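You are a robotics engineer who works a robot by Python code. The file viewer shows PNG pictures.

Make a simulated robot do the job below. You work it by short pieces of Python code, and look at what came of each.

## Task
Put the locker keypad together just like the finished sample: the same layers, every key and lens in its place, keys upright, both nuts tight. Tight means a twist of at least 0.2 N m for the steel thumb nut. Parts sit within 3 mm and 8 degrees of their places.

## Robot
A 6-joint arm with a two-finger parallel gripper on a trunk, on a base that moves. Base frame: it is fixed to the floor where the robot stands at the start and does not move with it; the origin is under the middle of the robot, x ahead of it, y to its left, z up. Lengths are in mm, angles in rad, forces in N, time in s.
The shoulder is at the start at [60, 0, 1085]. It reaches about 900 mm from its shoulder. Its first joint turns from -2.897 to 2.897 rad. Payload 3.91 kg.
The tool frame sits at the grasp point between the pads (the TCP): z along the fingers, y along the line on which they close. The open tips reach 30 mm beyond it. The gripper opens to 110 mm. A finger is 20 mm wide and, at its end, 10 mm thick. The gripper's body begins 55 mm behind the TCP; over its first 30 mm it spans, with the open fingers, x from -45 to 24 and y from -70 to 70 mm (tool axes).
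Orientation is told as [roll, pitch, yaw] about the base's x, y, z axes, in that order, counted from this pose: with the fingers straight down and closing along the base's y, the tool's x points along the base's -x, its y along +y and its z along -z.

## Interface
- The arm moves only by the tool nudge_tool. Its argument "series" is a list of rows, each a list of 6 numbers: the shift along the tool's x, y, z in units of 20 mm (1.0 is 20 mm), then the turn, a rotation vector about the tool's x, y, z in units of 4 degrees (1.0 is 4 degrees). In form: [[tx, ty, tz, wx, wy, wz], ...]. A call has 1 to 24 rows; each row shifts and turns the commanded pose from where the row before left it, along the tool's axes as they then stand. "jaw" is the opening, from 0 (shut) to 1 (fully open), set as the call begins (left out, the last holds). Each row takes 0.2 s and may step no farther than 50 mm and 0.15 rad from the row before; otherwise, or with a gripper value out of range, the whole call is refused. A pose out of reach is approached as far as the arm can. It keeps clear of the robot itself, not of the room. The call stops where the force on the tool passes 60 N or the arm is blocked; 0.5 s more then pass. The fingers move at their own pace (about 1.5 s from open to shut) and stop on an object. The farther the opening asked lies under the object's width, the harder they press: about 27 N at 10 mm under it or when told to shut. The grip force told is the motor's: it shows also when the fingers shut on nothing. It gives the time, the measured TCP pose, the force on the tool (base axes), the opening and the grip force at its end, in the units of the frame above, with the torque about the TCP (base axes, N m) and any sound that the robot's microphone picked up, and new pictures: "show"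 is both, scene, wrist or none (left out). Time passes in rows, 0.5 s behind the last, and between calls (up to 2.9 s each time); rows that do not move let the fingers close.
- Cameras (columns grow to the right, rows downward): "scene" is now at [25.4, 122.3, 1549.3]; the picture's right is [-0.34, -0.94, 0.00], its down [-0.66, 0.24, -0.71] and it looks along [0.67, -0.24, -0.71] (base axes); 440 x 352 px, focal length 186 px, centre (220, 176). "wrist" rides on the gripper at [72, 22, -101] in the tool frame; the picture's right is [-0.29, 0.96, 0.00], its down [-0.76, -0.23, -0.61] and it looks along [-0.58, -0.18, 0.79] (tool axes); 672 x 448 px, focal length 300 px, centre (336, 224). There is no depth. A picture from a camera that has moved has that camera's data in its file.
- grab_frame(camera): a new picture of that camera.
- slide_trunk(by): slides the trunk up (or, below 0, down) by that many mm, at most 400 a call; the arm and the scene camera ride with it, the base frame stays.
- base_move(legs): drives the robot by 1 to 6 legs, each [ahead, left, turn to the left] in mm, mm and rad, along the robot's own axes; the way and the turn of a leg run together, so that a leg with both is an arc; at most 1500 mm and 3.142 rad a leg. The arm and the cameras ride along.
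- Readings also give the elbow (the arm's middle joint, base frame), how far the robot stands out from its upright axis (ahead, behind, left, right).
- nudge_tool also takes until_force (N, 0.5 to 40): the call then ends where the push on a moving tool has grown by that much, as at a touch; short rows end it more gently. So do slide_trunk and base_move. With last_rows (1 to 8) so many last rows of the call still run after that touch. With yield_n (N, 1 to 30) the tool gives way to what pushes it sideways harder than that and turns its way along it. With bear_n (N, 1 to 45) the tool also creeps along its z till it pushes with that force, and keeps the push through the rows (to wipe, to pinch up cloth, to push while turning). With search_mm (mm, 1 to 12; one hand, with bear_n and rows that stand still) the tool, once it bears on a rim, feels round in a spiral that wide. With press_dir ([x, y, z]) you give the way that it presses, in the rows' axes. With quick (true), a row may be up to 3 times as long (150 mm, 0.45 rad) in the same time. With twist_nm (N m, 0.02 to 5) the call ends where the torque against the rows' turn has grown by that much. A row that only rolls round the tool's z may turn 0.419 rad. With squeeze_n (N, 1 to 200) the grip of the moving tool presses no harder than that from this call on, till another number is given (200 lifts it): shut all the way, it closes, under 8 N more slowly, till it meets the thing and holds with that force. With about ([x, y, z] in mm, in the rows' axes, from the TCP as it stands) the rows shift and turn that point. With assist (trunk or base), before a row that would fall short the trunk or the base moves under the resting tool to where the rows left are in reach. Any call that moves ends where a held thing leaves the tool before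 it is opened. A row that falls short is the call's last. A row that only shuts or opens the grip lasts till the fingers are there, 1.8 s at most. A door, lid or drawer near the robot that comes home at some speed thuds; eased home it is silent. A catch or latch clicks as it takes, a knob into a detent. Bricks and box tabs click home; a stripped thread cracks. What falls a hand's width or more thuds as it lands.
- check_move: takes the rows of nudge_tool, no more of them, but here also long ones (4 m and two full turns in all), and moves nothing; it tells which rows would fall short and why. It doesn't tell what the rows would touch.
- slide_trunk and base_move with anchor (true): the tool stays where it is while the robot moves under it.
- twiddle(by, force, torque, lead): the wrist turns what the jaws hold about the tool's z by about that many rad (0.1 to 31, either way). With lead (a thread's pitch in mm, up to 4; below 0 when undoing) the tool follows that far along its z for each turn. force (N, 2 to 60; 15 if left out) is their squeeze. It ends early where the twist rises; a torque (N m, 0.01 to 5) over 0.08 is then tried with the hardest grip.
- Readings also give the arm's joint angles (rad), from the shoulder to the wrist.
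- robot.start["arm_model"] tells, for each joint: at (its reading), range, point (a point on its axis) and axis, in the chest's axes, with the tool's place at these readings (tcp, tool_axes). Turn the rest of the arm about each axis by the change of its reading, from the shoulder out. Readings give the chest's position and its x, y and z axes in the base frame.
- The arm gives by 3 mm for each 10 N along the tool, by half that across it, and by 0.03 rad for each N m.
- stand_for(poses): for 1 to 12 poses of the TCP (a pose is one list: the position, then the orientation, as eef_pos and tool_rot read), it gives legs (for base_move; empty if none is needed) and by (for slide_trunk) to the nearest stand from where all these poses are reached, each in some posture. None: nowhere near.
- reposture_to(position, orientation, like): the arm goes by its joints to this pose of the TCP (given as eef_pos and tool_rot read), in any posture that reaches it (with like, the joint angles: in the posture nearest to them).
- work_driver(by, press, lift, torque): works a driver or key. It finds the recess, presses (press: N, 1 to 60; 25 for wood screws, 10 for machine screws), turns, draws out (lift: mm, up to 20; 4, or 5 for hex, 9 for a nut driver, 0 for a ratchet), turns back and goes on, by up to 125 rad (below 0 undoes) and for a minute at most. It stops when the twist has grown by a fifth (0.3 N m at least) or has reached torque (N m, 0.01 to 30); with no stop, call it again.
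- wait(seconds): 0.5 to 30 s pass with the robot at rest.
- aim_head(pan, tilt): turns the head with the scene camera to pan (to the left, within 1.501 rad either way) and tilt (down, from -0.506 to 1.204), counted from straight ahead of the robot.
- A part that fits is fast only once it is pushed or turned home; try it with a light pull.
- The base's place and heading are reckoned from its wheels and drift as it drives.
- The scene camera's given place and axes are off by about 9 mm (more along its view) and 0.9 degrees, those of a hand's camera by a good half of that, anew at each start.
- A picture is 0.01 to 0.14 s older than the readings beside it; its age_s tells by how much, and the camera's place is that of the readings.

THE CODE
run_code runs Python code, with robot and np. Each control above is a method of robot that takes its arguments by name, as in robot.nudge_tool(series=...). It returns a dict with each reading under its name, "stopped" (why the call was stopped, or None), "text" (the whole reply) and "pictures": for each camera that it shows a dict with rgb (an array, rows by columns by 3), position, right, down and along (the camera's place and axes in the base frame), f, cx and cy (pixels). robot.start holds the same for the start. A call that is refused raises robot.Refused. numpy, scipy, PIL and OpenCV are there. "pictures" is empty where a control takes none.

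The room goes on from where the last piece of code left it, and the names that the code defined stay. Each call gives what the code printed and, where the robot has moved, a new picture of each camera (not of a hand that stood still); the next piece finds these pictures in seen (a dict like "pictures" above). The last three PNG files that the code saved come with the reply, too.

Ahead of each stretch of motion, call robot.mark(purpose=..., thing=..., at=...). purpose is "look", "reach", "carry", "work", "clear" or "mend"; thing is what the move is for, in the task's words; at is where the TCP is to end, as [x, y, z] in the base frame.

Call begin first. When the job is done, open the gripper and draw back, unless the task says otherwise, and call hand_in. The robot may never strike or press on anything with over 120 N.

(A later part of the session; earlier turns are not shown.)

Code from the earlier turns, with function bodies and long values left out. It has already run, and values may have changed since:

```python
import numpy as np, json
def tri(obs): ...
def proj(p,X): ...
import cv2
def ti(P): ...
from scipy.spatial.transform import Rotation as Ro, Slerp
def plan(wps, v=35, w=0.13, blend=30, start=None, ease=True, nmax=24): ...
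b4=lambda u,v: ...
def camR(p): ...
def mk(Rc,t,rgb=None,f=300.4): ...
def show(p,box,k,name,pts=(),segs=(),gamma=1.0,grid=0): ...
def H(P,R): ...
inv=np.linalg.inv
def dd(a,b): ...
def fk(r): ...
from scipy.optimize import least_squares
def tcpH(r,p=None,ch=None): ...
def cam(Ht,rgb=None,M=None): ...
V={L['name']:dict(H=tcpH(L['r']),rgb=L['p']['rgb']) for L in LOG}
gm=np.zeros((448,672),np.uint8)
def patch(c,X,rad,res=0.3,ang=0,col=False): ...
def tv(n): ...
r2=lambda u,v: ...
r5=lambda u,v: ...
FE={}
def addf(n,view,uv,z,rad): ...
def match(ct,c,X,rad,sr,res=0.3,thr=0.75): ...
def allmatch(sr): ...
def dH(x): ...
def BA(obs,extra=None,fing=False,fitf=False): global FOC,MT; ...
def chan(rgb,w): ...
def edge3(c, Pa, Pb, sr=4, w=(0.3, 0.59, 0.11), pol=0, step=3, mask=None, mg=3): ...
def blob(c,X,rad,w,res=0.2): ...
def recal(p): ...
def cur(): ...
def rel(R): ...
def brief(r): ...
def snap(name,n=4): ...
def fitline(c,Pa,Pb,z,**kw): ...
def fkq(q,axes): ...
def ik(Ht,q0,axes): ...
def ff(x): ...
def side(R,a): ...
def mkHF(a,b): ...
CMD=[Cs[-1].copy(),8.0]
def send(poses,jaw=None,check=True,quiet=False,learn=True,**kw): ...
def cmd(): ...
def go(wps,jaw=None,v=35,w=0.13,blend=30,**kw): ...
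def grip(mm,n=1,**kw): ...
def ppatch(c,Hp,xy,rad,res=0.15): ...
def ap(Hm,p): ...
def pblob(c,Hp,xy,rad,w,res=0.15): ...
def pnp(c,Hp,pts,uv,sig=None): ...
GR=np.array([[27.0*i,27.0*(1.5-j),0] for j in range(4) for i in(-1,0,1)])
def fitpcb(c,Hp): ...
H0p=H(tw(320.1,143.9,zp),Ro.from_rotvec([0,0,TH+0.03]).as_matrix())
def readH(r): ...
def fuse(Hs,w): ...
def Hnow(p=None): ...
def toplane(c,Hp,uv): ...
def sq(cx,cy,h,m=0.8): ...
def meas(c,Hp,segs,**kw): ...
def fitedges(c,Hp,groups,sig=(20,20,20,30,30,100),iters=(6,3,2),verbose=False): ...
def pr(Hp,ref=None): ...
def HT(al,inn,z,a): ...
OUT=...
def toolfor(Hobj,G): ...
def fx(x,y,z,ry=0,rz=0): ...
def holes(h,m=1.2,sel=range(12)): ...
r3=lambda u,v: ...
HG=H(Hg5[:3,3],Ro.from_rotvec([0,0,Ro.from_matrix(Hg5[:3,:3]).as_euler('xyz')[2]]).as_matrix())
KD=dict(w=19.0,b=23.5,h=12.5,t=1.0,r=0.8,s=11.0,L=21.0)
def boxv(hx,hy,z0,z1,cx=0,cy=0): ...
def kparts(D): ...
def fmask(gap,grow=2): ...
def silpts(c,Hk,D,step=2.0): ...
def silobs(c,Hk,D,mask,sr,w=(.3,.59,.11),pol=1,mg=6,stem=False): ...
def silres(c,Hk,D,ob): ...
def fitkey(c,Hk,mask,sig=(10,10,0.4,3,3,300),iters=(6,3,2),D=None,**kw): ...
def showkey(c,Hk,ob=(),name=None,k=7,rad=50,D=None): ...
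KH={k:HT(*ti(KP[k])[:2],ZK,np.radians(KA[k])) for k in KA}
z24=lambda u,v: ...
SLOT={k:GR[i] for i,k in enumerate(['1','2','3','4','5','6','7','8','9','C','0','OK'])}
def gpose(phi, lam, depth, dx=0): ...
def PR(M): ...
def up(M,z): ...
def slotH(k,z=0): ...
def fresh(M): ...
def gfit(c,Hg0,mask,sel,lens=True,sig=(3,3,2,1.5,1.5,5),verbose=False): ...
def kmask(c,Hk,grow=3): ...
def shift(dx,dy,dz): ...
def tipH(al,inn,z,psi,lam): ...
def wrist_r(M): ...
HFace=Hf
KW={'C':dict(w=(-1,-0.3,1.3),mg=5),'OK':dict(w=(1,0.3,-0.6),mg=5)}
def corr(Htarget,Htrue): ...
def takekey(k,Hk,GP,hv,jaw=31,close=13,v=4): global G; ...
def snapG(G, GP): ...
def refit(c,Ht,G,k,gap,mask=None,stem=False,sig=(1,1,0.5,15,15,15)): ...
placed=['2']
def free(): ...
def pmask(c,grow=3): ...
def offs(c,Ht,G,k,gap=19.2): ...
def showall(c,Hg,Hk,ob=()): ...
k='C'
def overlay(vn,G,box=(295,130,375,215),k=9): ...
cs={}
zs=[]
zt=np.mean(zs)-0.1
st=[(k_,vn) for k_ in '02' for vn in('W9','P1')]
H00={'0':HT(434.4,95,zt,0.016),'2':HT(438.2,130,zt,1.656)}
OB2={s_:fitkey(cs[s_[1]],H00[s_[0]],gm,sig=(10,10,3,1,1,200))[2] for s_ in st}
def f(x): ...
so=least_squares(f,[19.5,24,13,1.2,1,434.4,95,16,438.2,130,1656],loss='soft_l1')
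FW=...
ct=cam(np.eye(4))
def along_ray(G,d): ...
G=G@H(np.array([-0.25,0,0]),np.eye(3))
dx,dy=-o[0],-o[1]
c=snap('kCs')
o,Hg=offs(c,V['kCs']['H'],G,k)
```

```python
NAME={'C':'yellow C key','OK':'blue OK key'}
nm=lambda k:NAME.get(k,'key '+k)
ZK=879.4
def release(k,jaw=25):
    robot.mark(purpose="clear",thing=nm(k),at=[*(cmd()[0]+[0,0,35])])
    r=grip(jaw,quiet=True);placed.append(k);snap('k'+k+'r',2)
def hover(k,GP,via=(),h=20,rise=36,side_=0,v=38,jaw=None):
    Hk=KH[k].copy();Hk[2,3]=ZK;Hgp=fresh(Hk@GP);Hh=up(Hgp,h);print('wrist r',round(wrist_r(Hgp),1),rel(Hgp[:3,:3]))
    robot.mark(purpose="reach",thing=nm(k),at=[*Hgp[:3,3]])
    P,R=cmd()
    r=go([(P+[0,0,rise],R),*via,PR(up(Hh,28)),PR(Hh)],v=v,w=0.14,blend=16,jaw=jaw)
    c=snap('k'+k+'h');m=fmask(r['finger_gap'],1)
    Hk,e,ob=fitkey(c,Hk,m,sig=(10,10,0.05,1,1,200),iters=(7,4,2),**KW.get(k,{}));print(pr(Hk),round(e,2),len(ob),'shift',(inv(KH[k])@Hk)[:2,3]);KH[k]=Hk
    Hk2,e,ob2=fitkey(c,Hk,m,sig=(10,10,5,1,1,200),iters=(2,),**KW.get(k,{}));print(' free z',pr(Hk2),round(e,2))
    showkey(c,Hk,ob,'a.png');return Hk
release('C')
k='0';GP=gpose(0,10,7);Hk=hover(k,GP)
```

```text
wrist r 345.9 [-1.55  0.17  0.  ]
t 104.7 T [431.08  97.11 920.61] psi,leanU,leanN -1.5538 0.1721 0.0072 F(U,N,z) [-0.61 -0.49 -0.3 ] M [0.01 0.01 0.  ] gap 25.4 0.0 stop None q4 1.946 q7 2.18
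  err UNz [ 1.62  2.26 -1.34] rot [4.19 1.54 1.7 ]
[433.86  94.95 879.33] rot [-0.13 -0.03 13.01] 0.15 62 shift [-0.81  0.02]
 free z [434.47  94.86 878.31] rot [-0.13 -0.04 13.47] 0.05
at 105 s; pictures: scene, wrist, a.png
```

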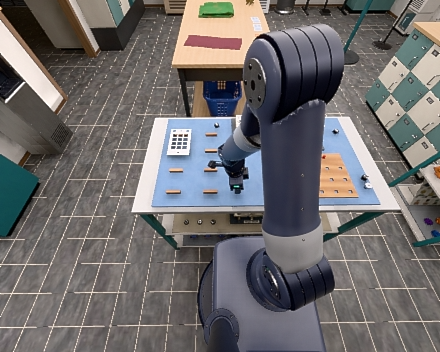

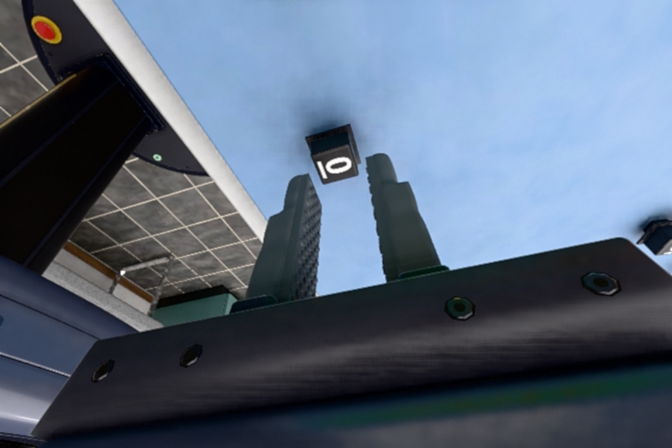

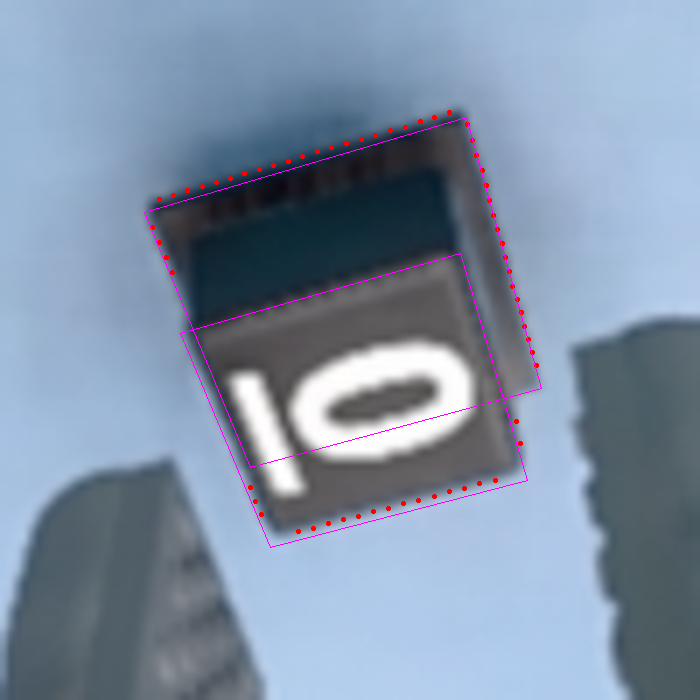

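```python
def takekey(k,Hk,GP,jaw=31,close=13,v=4,zref=None,mask=None):
    kw=KW.get(k,{});hv='k'+k+'h';zref=ZK if zref is None else zref;mk_=0 if mask is None else mask
    Hc_=corr(Hk@GP@H(np.array([0,-0.45,0]),np.eye(3))@H(np.array([0,0.9,0]),np.eye(3)),V[hv]['H']);dz=CMD[0][2,3]-Hc_[2,3]
    r=send(plan([PR(up(Hc_,dz*0.6)),PR(Hc_)],v=v,blend=2,start=cmd()),jaw=jaw,until_force=5,quiet=True)
    if r['stopped']: brief(r);raise RuntimeError('touch')
    c=snap('k'+k+'a');m=fmask(r['finger_gap'],1)|mk_;Ha=V['k'+k+'a']['H']
    Hk1,e,ob=fitkey(c,Hk,m,sig=(10,10,3,1,1,200),iters=(4,2,2),**kw);zs=Hk1[2,3];Hk1[2,3]=0.5*(zs+(0.6 if k!='C' else 0))+0.5*zref
    Hk1,e,ob=fitkey(c,Hk1,m,sig=(10,10,0.01,0.5,0.5,200),iters=(3,2),**kw);Ga=inv(Ha)@Hk1
    print('open: size z %.2f'%zs,pr(Hk1),round(e,2),len(ob),'in tool',Ga[:3,3],'want',inv(GP)[:3,3])
    if abs(Ga[1,3])>3 or np.abs(Ga[:3,3]-inv(GP)[:3,3]).max()>3: showkey(c,Hk1,ob,'a.png');raise RuntimeError('off')
    r=grip(close,quiet=True);print('gap',r['finger_gap'],r['finger_force'])
    c=snap('k'+k+'g');Ht=V['k'+k+'g']['H'];G0=snapG(Ga,GP)
    Hk2,e,ob=fitkey(c,Ht@G0,fmask(r['finger_gap'],1)|mk_,sig=(1,1,0.02,2,2,3),iters=(3,2,2),**kw);G=inv(Ht)@Hk2
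    print('held',round(e,2),len(ob),'in tool',G[:3,3],'rot',Ro.from_matrix((GP@G)[:3,:3]).as_rotvec()*1000)
    showkey(c,Hk2,ob,'b.png');return G
def carry(k,G,via=(),h=9.5,sd=0,v=38):
    Hs=slotH(k,h);Hs=H(Hs[:3,3],side(Hs[:3,:3],sd))
    Hpre=fresh(Hs@inv(G));print('to',ti(Hpre[:3,3]),rel(Hpre[:3,:3]),'wrist r',round(wrist_r(Hpre),1))
    robot.mark(purpose="carry",thing=nm(k),at=[*up(Hpre,-h)[:3,3]])
    P,R=cmd()
    r=go([(P+[0,0,70],R),*via,PR(up(Hpre,40-h)),PR(Hpre)],v=v,w=0.14,blend=16)
    c=snap('k'+k+'p');Ht=V['k'+k+'p']['H'];o,Hg=offs(c,Ht,G,k);showall(c,Hg,Ht@G);return o
G=takekey(k,Hk,GP)
o=carry(k,G)
```

```text
open: size z 878.97 [433.78  93.99 879.49] rot [-0.1   0.06 16.1 ] 0.11 76 in tool [-2.78 -0.36 22.97] want [-1.22  0.   23.11]
gap 18.9 16.1
held 0.06 39 in tool [-3.01 -0.49 23.02] rot [-0.4   1.45  1.7 ]
to [561.97 465.58 947.37] [ 0.02 -0.    0.18] wrist r 656.7
t 111.2 T [560.37 466.4  945.95] psi,leanU,leanN 0.0182 -0.0036 0.1747 F(U,N,z) [-0.02 -1.12 -0.5 ] M [-0.03  0.02  0.02] gap 18.8 16.4 stop None q4 0.553 q7 -0.08
  err UNz [-1.61  0.81 -1.42] rot [-0.36 -0.01 -1.19]
guide [ 0.54 -0.45 -0.59] rot [-0.18  1.87 -6.59] 0.16 320 | stem [0.54 2.03 2.21] rot [ 0.18 -1.51  5.4 ]
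at 111 s; pictures: scene, wrist, b.png, a.png
```

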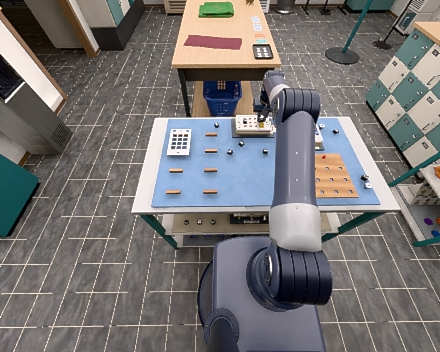

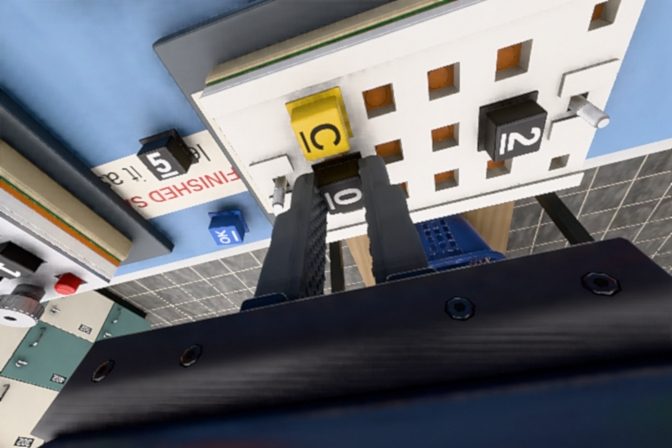

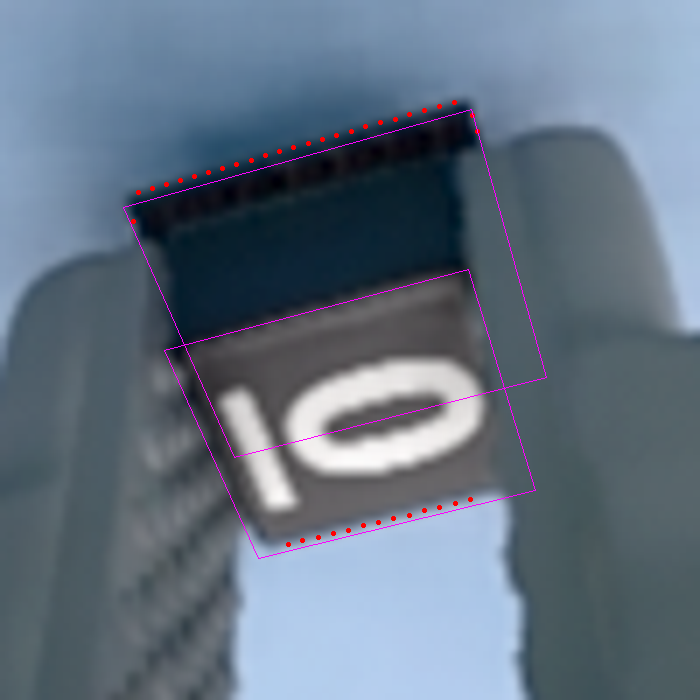

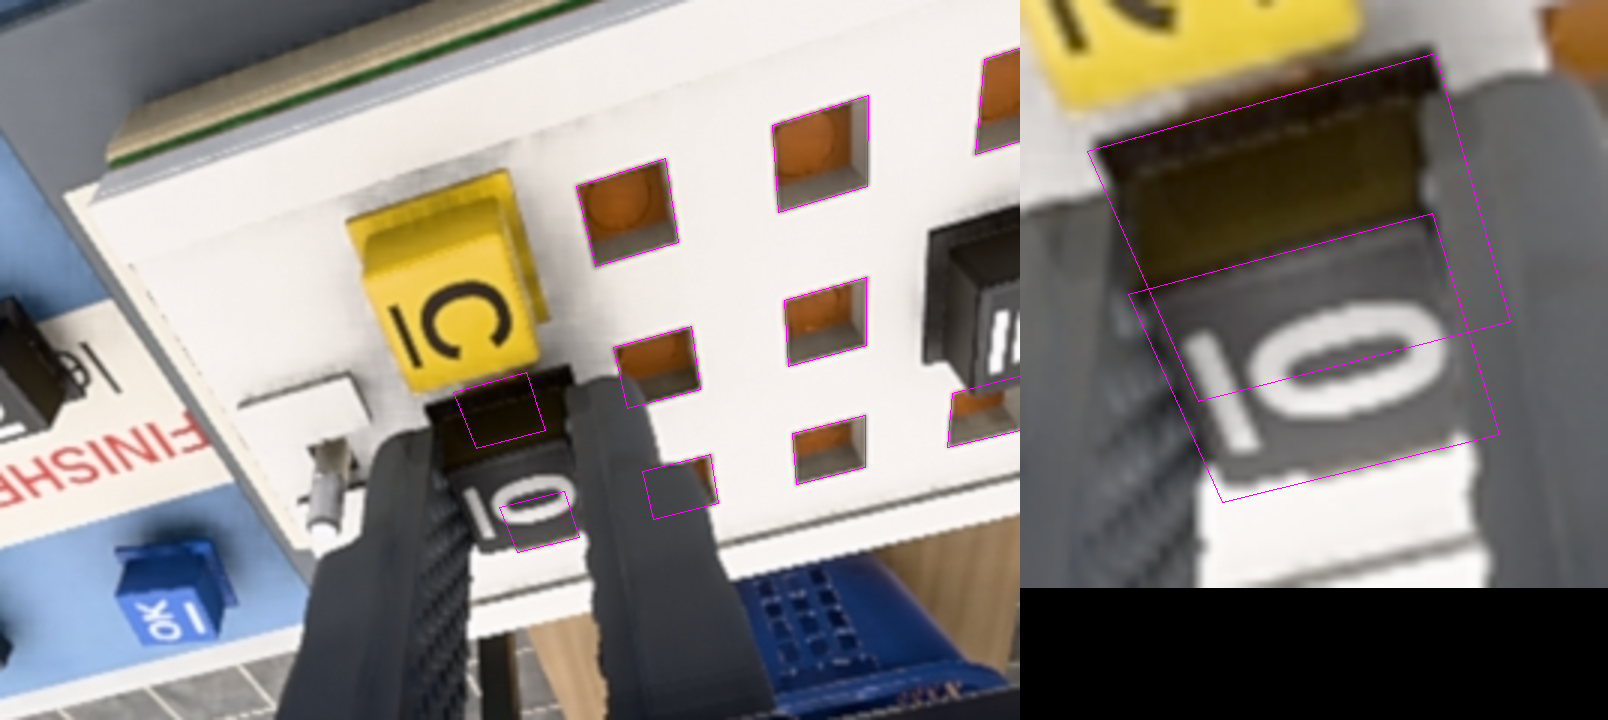

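```python
def insert(k,G,o,depth=6.6,f=3,tag='s'):
    dx,dy=-o[0],-o[1];z0=o[2]
    zs=[0,-max(z0-1.2,0.2)]
    while zs[-1]>-(z0+depth)+1e-6: zs.append(max(zs[-1]-1.8,-(z0+depth)))
    ps=[shift(dx*.7,dy*.7,0)]+[shift(dx,dy,z) for z in zs[1:]]
    r=send(ps,until_force=f,learn=False)
    c=snap('k'+k+tag);Ht=V['k'+k+tag]['H'];o,Hg=offs(c,Ht,G,k);showall(c,Hg,Ht@G);return o
o=insert(k,G,o)
```

```text
t 113.0 T [563.42 465.77 938.03] psi,leanU,leanN 0.0188 -0.0046 0.1750 F(U,N,z) [-0.12  0.43  0.8 ] M [ 0.01 -0.01  0.01] gap 18.8 15.9 stop None q4 0.559 q7 -0.09
  err UNz [-0.4   0.58 -0.35] rot [ 0.    0.86 -0.36]
guide [ 0.58 -1.01 -0.24] rot [-0.23  2.1  -5.01] 0.16 346 | stem [-0.21 -0.41 -6.06] rot [ 1.08 -2.08  4.5 ]
at 113 s; pictures: scene, wrist, a.png
```

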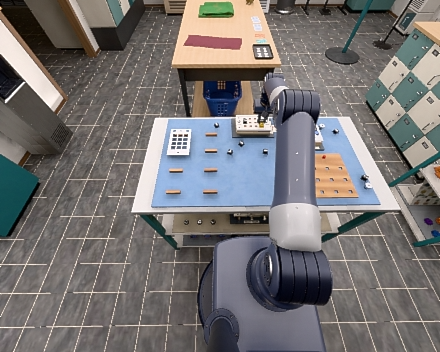

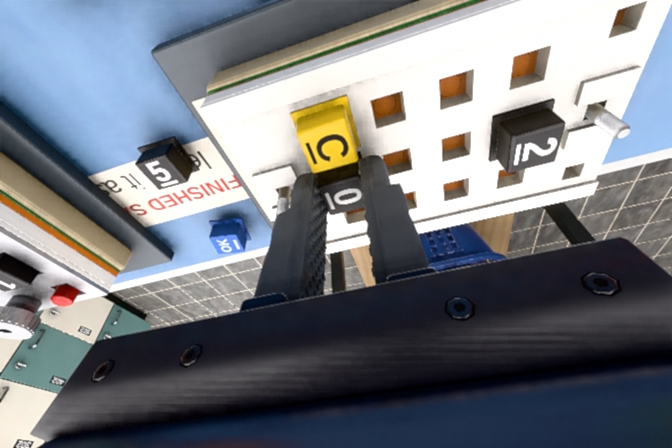

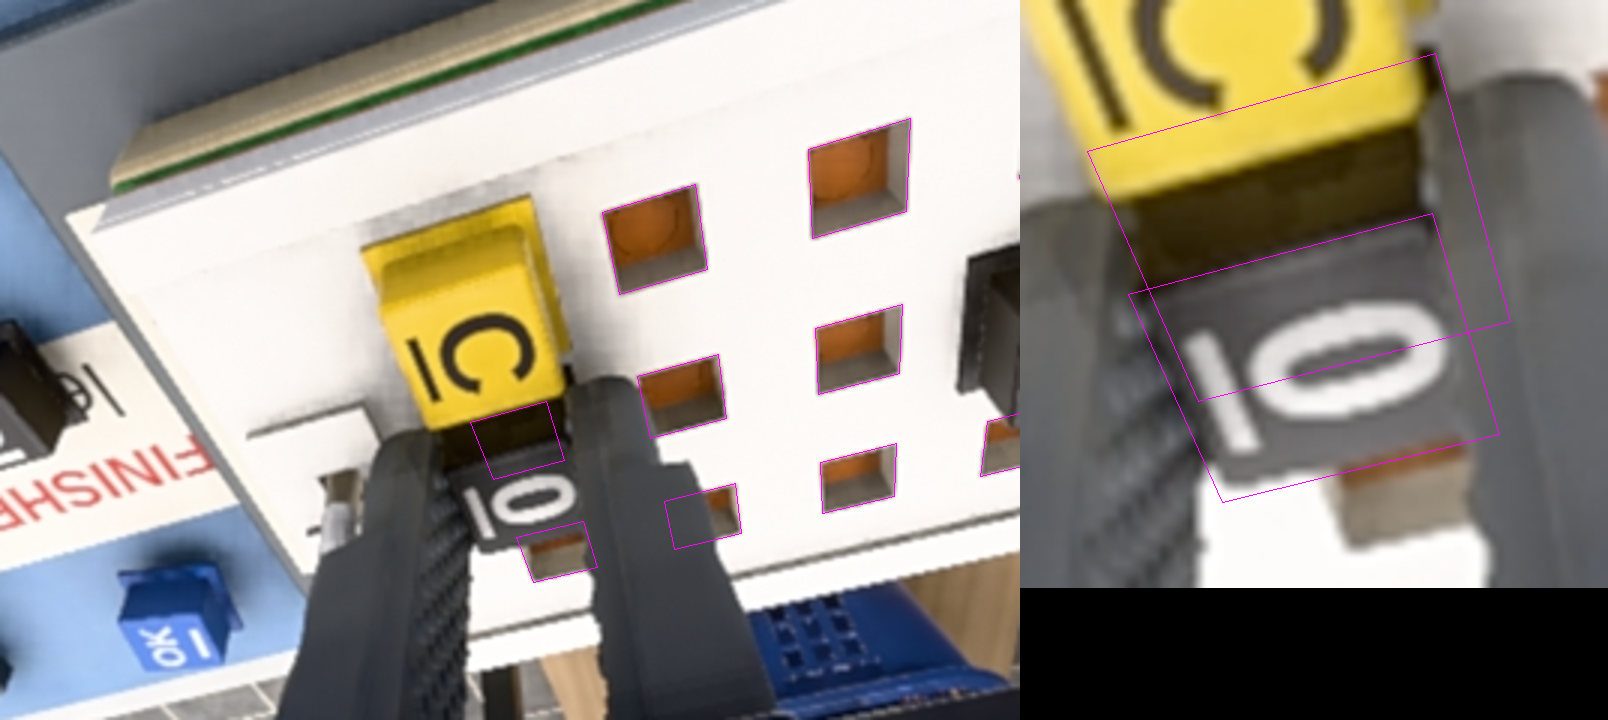

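```python
HG=HG@dH(np.array([0.4,-0.6,-0.1,0,0,-3.0]))
release('0')
k='8';GP=gpose(90,11.5,7);Hk=hover(k,GP)
G=takekey(k,Hk,GP)
o=carry(k,G,sd=0.04)
```

```text
wrist r 683.4 [ 0.45 -0.09  0.18]
t 116.2 T [339.05 474.14 921.96] psi,leanU,leanN 0.4461 -0.0858 0.1824 F(U,N,z) [ 0.87 -1.29 -0.2 ] M [-0.02  0.02  0.  ] gap 25.0 0.1 stop None q4 0.302 q7 -0.21
  err UNz [-0.85  0.29  0.17] rot [ 2.53 -0.22  0.82]
[336.62 479.99 879.39] rot [  0.01  -0.08 441.71] 0.09 56 shift [-0.32  0.97]
 free z [336.56 480.18 879.08] rot [  0.02  -0.12 441.47] 0.07
open: size z 879.65 [336.75 480.15 879.82] rot [  0.08   0.01 443.14] 0.09 77 in tool [-2.31 -0.43 22.62] want [-1.4  -0.   23.14]
gap 19.2 15.9
held 0.11 39 in tool [-2.5  -0.51 22.66] rot [-0.64 -0.43  2.3 ]
to [542.9  471.13 946.8 ] [ 1.59 -0.2   0.04] wrist r 692.2
t 121.9 T [542.56 471.57 945.51] psi,leanU,leanN 1.5934 -0.2042 0.0376 F(U,N,z) [ 0.78 -0.16 -0.5 ] M [ 0.05 -0.03  0.  ] gap 19.1 16.4 stop None q4 0.173 q7 -1.69
  err UNz [-0.35  0.45 -1.29] rot [ 1.71  4.38 -1.74]
guide [-0.4   1.12 -0.08] rot [-1.24  0.53 -1.87] 0.09 96 | stem [ 1.81 -0.61  1.87] rot [  4.87 -42.32   0.02]
at 122 s; pictures: scene, wrist, b.png, a.png
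```

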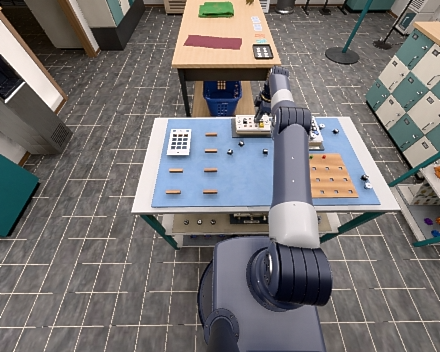

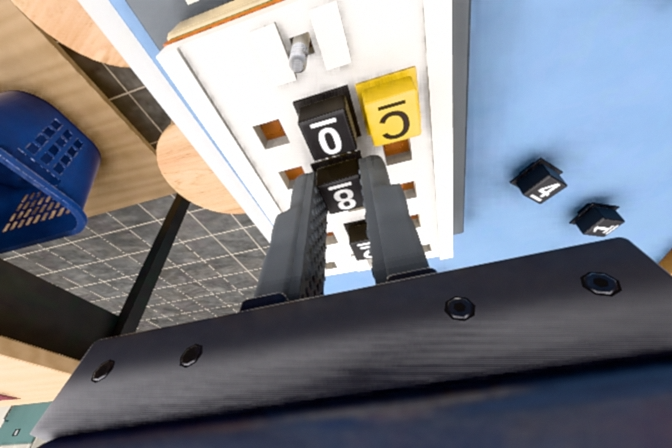

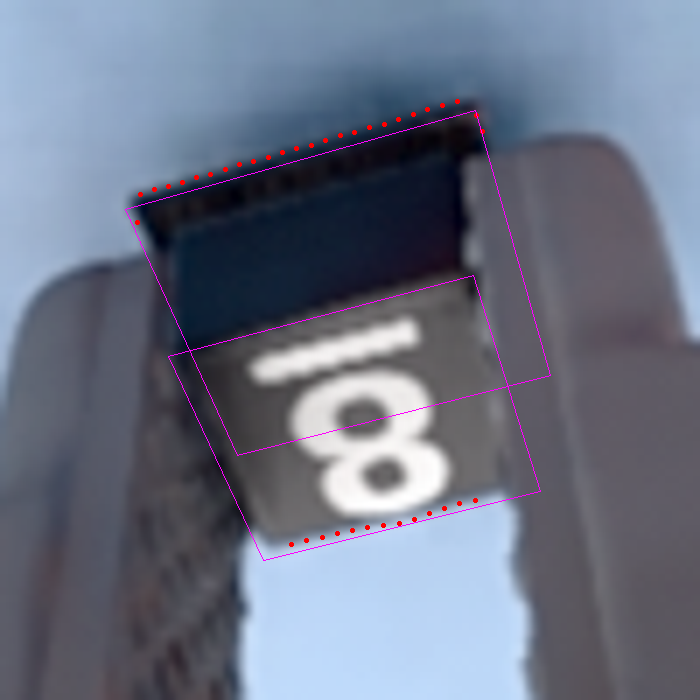

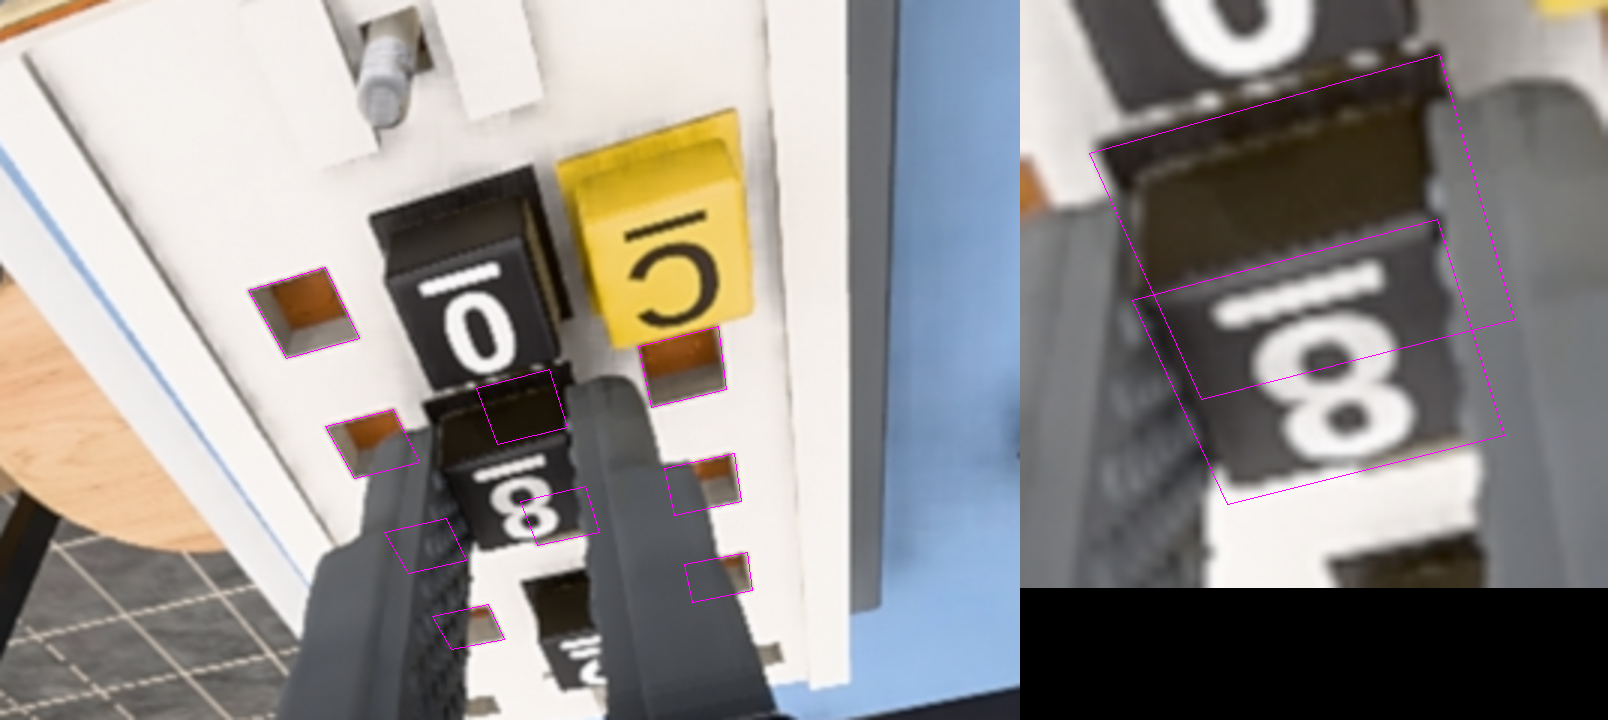

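```python
o=insert(k,G,o-[0.2,0,0],depth=6.2)
```

```text
t 123.8 T [541.97 469.72 940.43] psi,leanU,leanN 1.5938 -0.2038 0.0402 F(U,N,z) [0.63 1.1  0.2 ] M [ 0.03 -0.03 -0.01] gap 19.1 16.2 stop stopped in row 7: the force on the tool changed by as much as was asked; the commanded pose now lies on the row's line, as far along as the tool got q4 0.218 q7 -1.70
  | stopped in row 7: the force on the tool changed by as much as was asked; the commanded pose now lies on the row's line, as far along as the tool got
guide [-0.35  0.75  0.11] rot [-1.63 -0.02 -0.31] 0.07 90 | stem [ 0.01  0.37 -3.39] rot [  4.78 -44.39  -1.68]
at 124 s; pictures: scene, wrist, a.png
```

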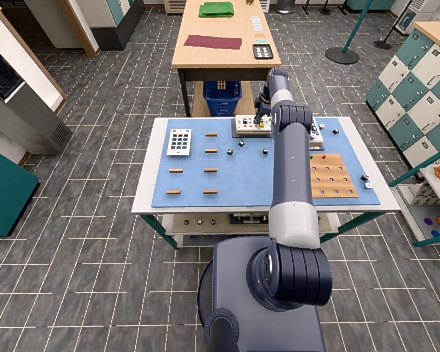

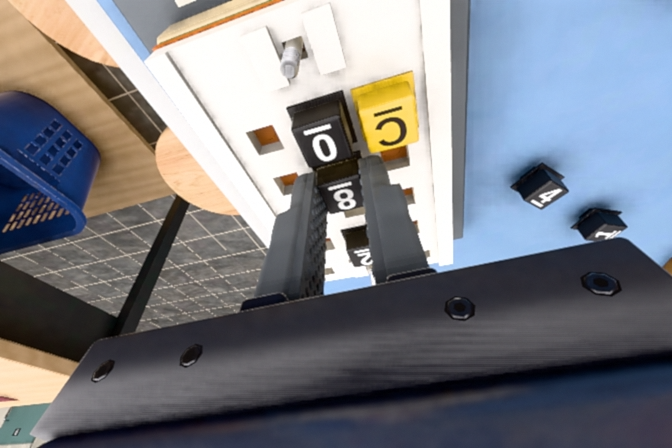

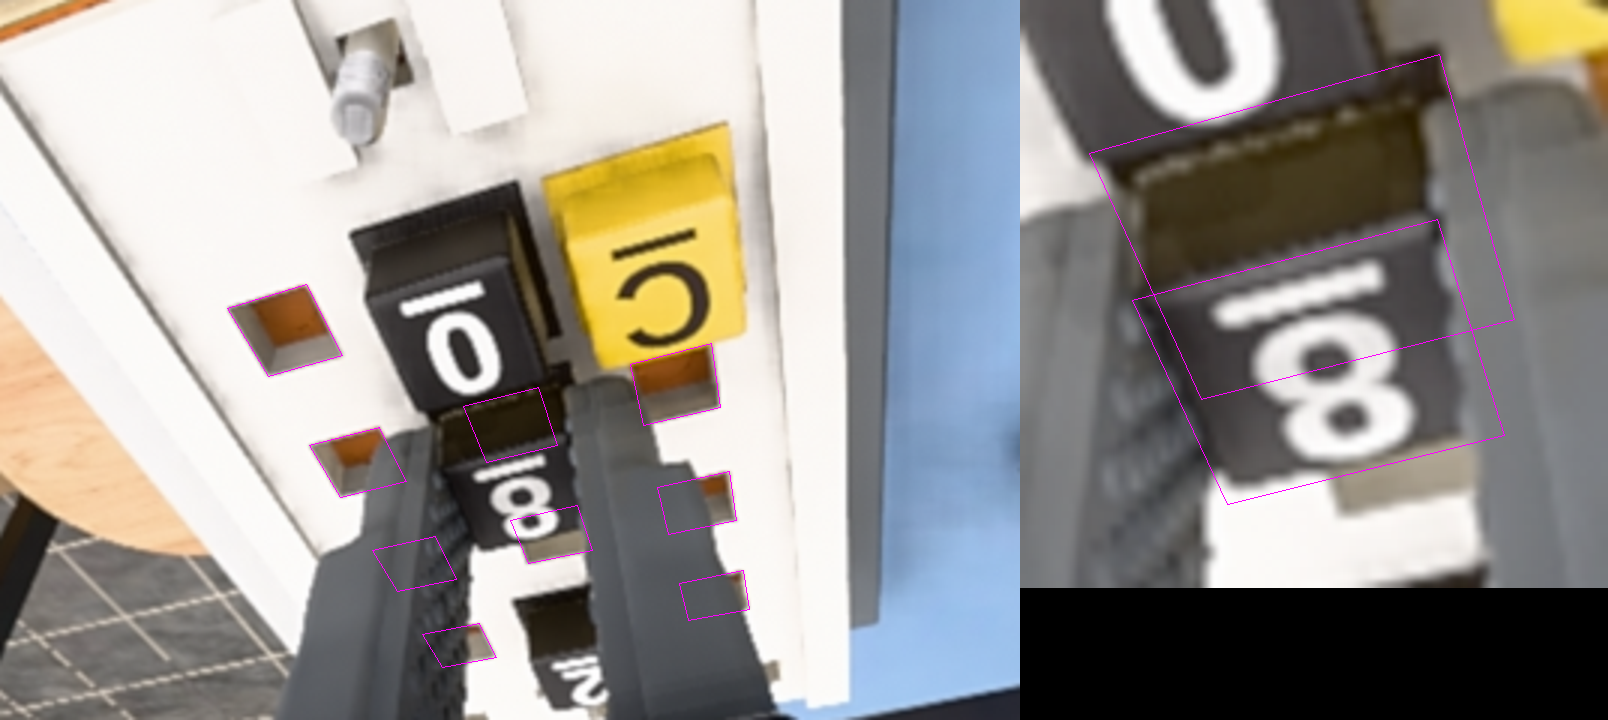

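```python
release('8')
def seatcheck(k,vn_g,vn_r,G):
    # where the key's print is after letting go, against the guide plate
    cg=tv(vn_g);Hk=V[vn_g]['H']@G;c=tv(vn_r);gap=V[vn_r]['r']['finger_gap']
    Hg,e,n=gfit(c,HG,fmask(gap,3)|pmask(c,5),free())
    t=ppatch(cg,Hk,(0,0),7,0.15).mean(2);best=[]
    Hs=Hg@H(SLOT[k]+np.array([0,0,KD['h']+KD['t']+0.4]),np.eye(3))
    im=ppatch(c,Hs,(0,0),13,0.15).mean(2);cc=cv2.matchTemplate(im,t,cv2.TM_CCOEFF_NORMED);j,i=np.unravel_index(cc.argmax(),cc.shape)
    d=np.array([i-(cc.shape[1]-1)/2,-(j-(cc.shape[0]-1)/2)])*0.15;print('key',k,'print lies',d,'from its seat, match %.2f'%cc.max(),n);return d
seatcheck('8','k8g','k8r',G)
show(tv('k8r'),(250,70,450,250),5,'c.png')
```

```text
key 8 print lies [ 0. -0.] from its seat, match 0.98 96
at 124 s; pictures: scene, wrist, c.png
```

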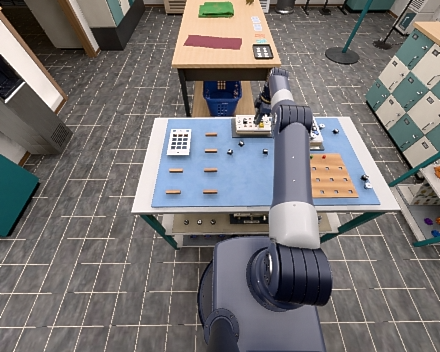

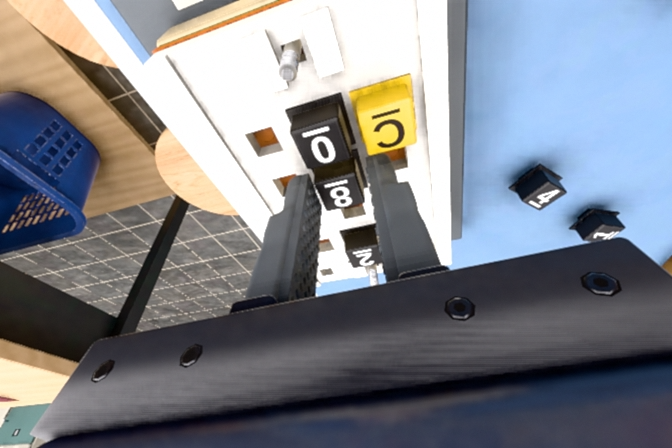

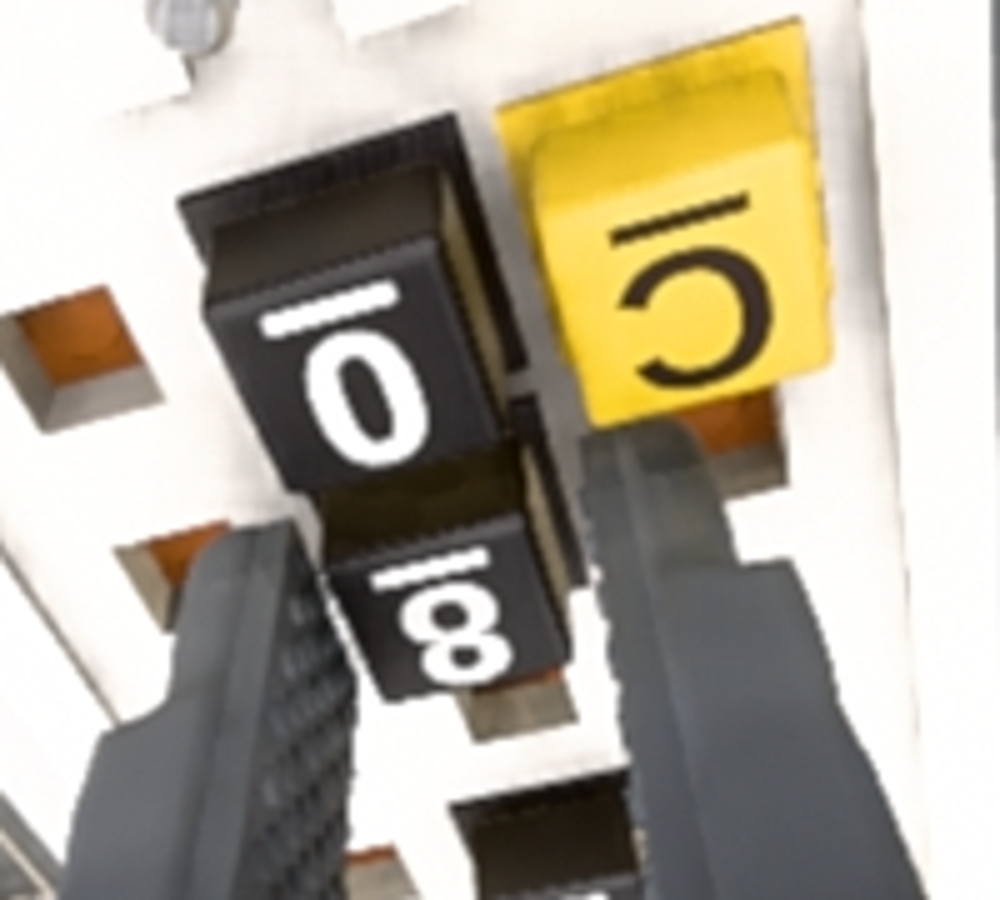

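```python
k='5';GP=gpose(270,5,7);Hk=hover(k,GP)
G=takekey(k,Hk,GP)
o=carry(k,G,sd=0.04)
```

```text
wrist r 675.5 [ 0.02 -0.    0.09]
t 127.8 T [662.36 451.97 923.25] psi,leanU,leanN 0.0228 0.0001 0.0846 F(U,N,z) [-0.02  0.41 -0.6 ] M [ 0.01 -0.01 -0.01] gap 25.3 0.1 stop None q4 0.389 q7 -0.24
  err UNz [ 0.98 -1.26  0.97] rot [-2.58 -2.    1.53]
[661.16 456.08 879.38] rot [   -0.05     0.16 -3134.65] 0.11 52 shift [ 0.16 -0.25]
 free z [661.2  456.36 878.86] rot [   -0.03     0.26 -3134.85] 0.09
open: size z 878.54 [660.92 456.36 879.27] rot [   -0.02     0.38 -3137.54] 0.14 69 in tool [-0.63 -0.81 22.68] want [-0.61  0.   23.03]
gap 19.3 16.2
held 0.13 42 in tool [-0.71 -0.18 22.69] rot [-1.83 -0.38 -0.86]
to [506.28 471.13 947.67] [-1.56  0.09  0.04] wrist r 689.5
t 134.1 T [505.85 471.73 947.63] psi,leanU,leanN -1.5501 0.0862 0.0384 F(U,N,z) [ 0.24 -0.35 -0.6 ] M [-0.01 -0.01 -0.01] gap 19.3 16.0 stop None q4 0.204 q7 1.61
  err UNz [-0.42  0.6  -0.04] rot [-3.09 -1.06  4.83]
guide [-1.  -0.8  0. ] rot [3.23 0.29 0.62] 0.15 196 | stem [2.34 1.17 2.97] rot [ -4.88 -37.17   4.29]
at 134 s; pictures: scene, wrist, b.png, a.png
```

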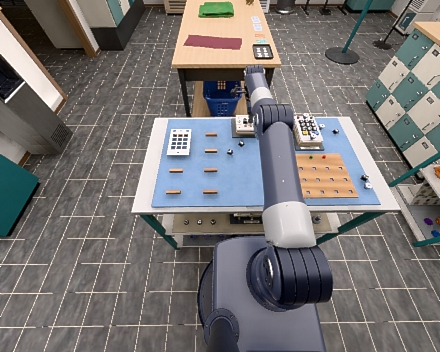

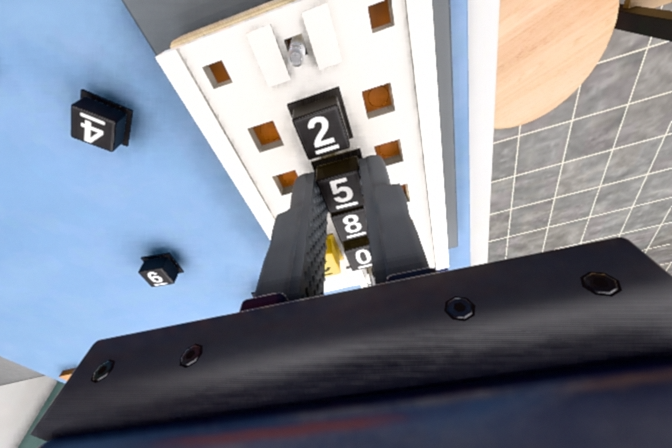

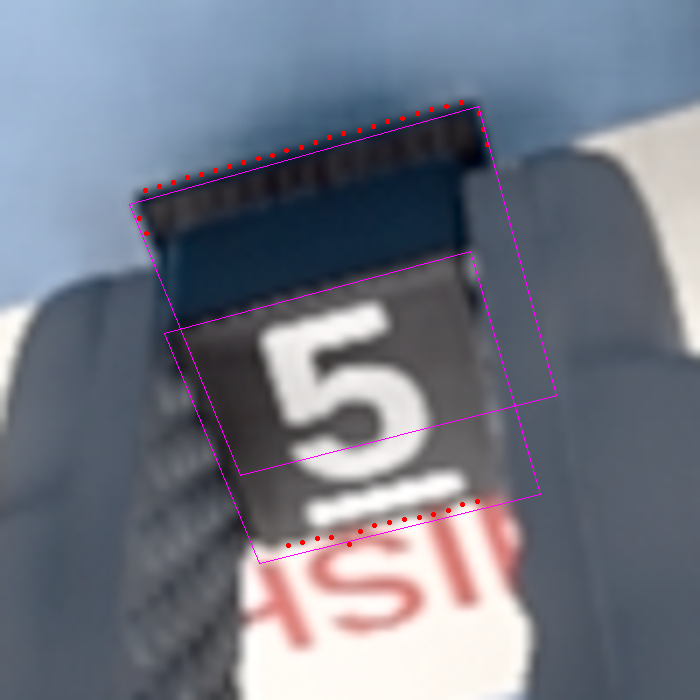

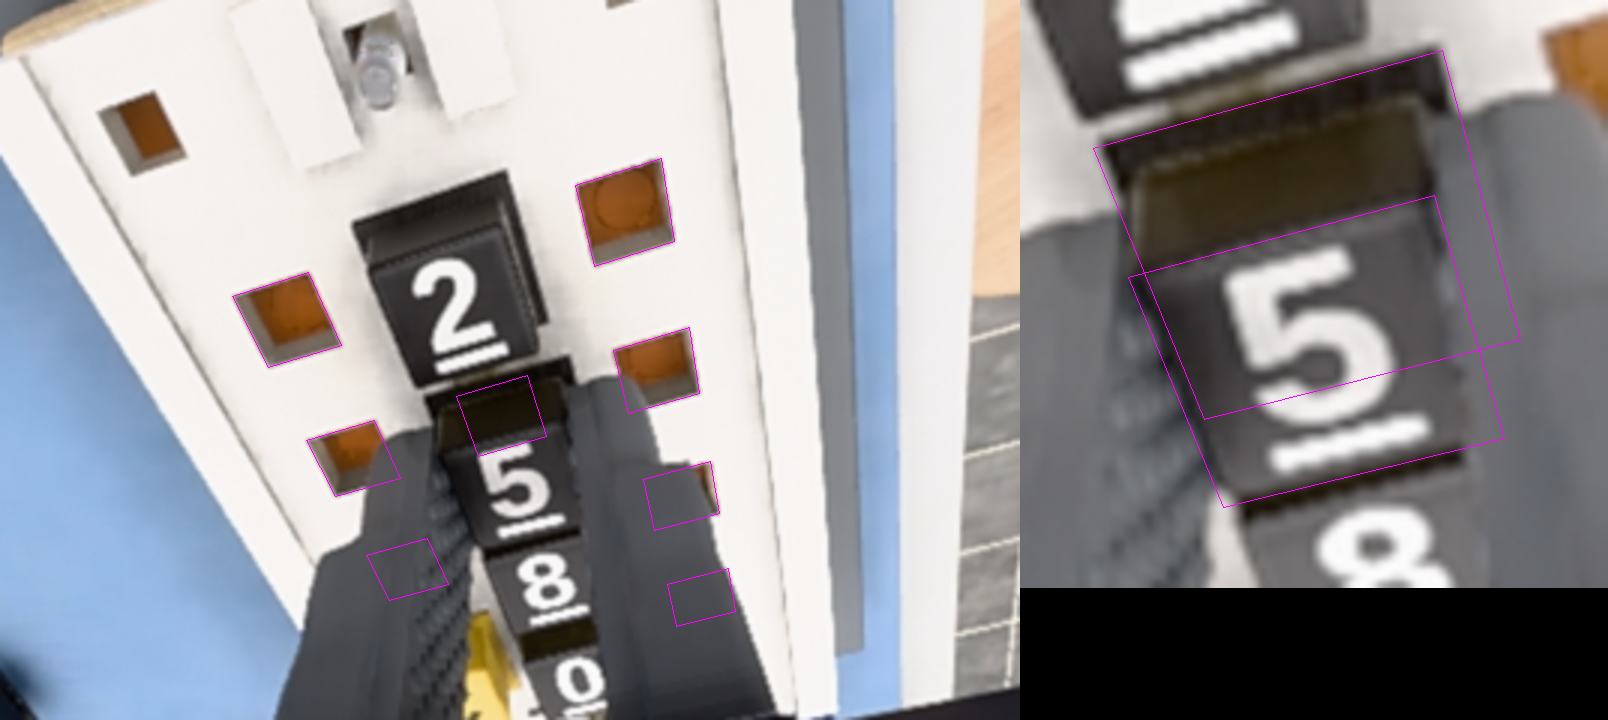

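```python
o=insert(k,G,o-[0.25,0,0],depth=6.0,f=4)
```

```text
t 135.5 T [507.81 469.95 946.24] psi,leanU,leanN -1.5503 0.0867 0.0384 F(U,N,z) [-0.68 -0.88 -0.7 ] M [-0.02  0.   -0.02] gap 19.3 15.6 stop stopped in row 5: the force on the tool changed by as much as was asked; the commanded pose now lies on the row's line, as far along as the tool got q4 0.237 q7 1.61
  | stopped in row 5: the force on the tool changed by as much as was asked; the commanded pose now lies on the row's line, as far along as the tool got
guide [-0.66 -1.48  0.67] rot [1.34 0.33 0.81] 0.14 196 | stem [ 0.18 -0.11  0.95] rot [ -3.55 -37.18   3.84]
at 136 s; pictures: scene, wrist, a.png
```

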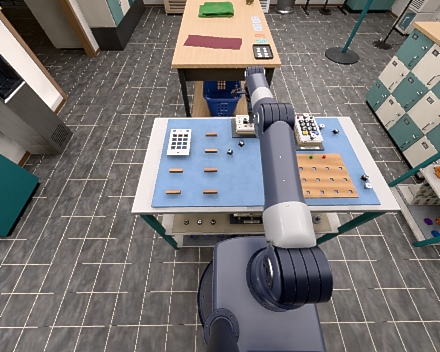

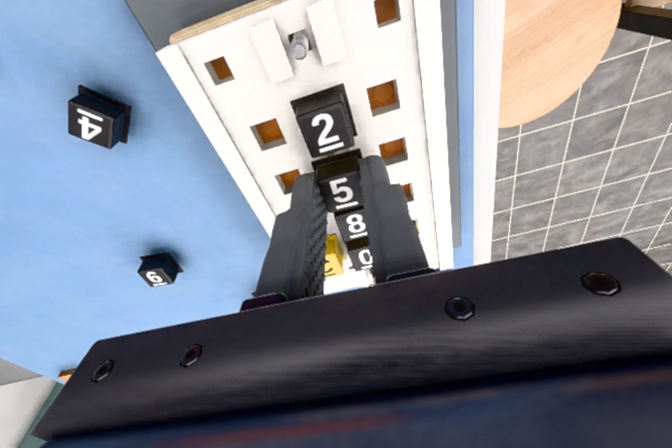

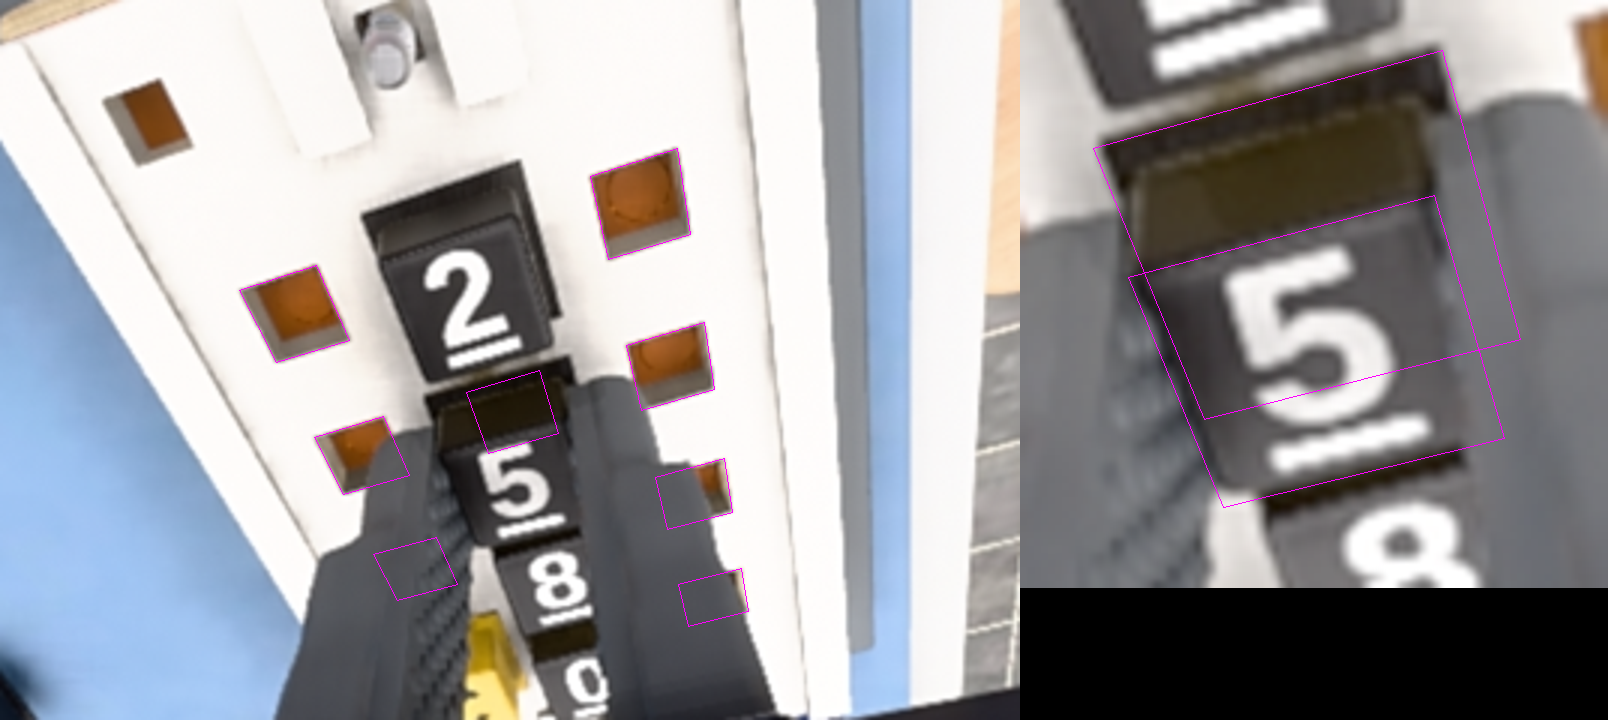

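```python
o=insert(k,G,o,depth=5.6,f=10,tag='s2')
```

```text
t 136.9 T [506.81 469.12 939.56] psi,leanU,leanN -1.5498 0.0864 0.0392 F(U,N,z) [0.08 0.39 1.3 ] M [-0.02  0.01 -0.01] gap 19.3 16.2 stop None q4 0.244 q7 1.61
  err UNz [-0.89 -0.65 -0.14] rot [0.75 0.29 0.52]
guide [-1.07 -0.96 -0.23] rot [2.84 1.28 0.4 ] 0.16 198 | stem [-0.18  0.38 -4.85] rot [ -4.75 -38.88   4.79]
at 137 s; pictures: scene, wrist, a.png
```

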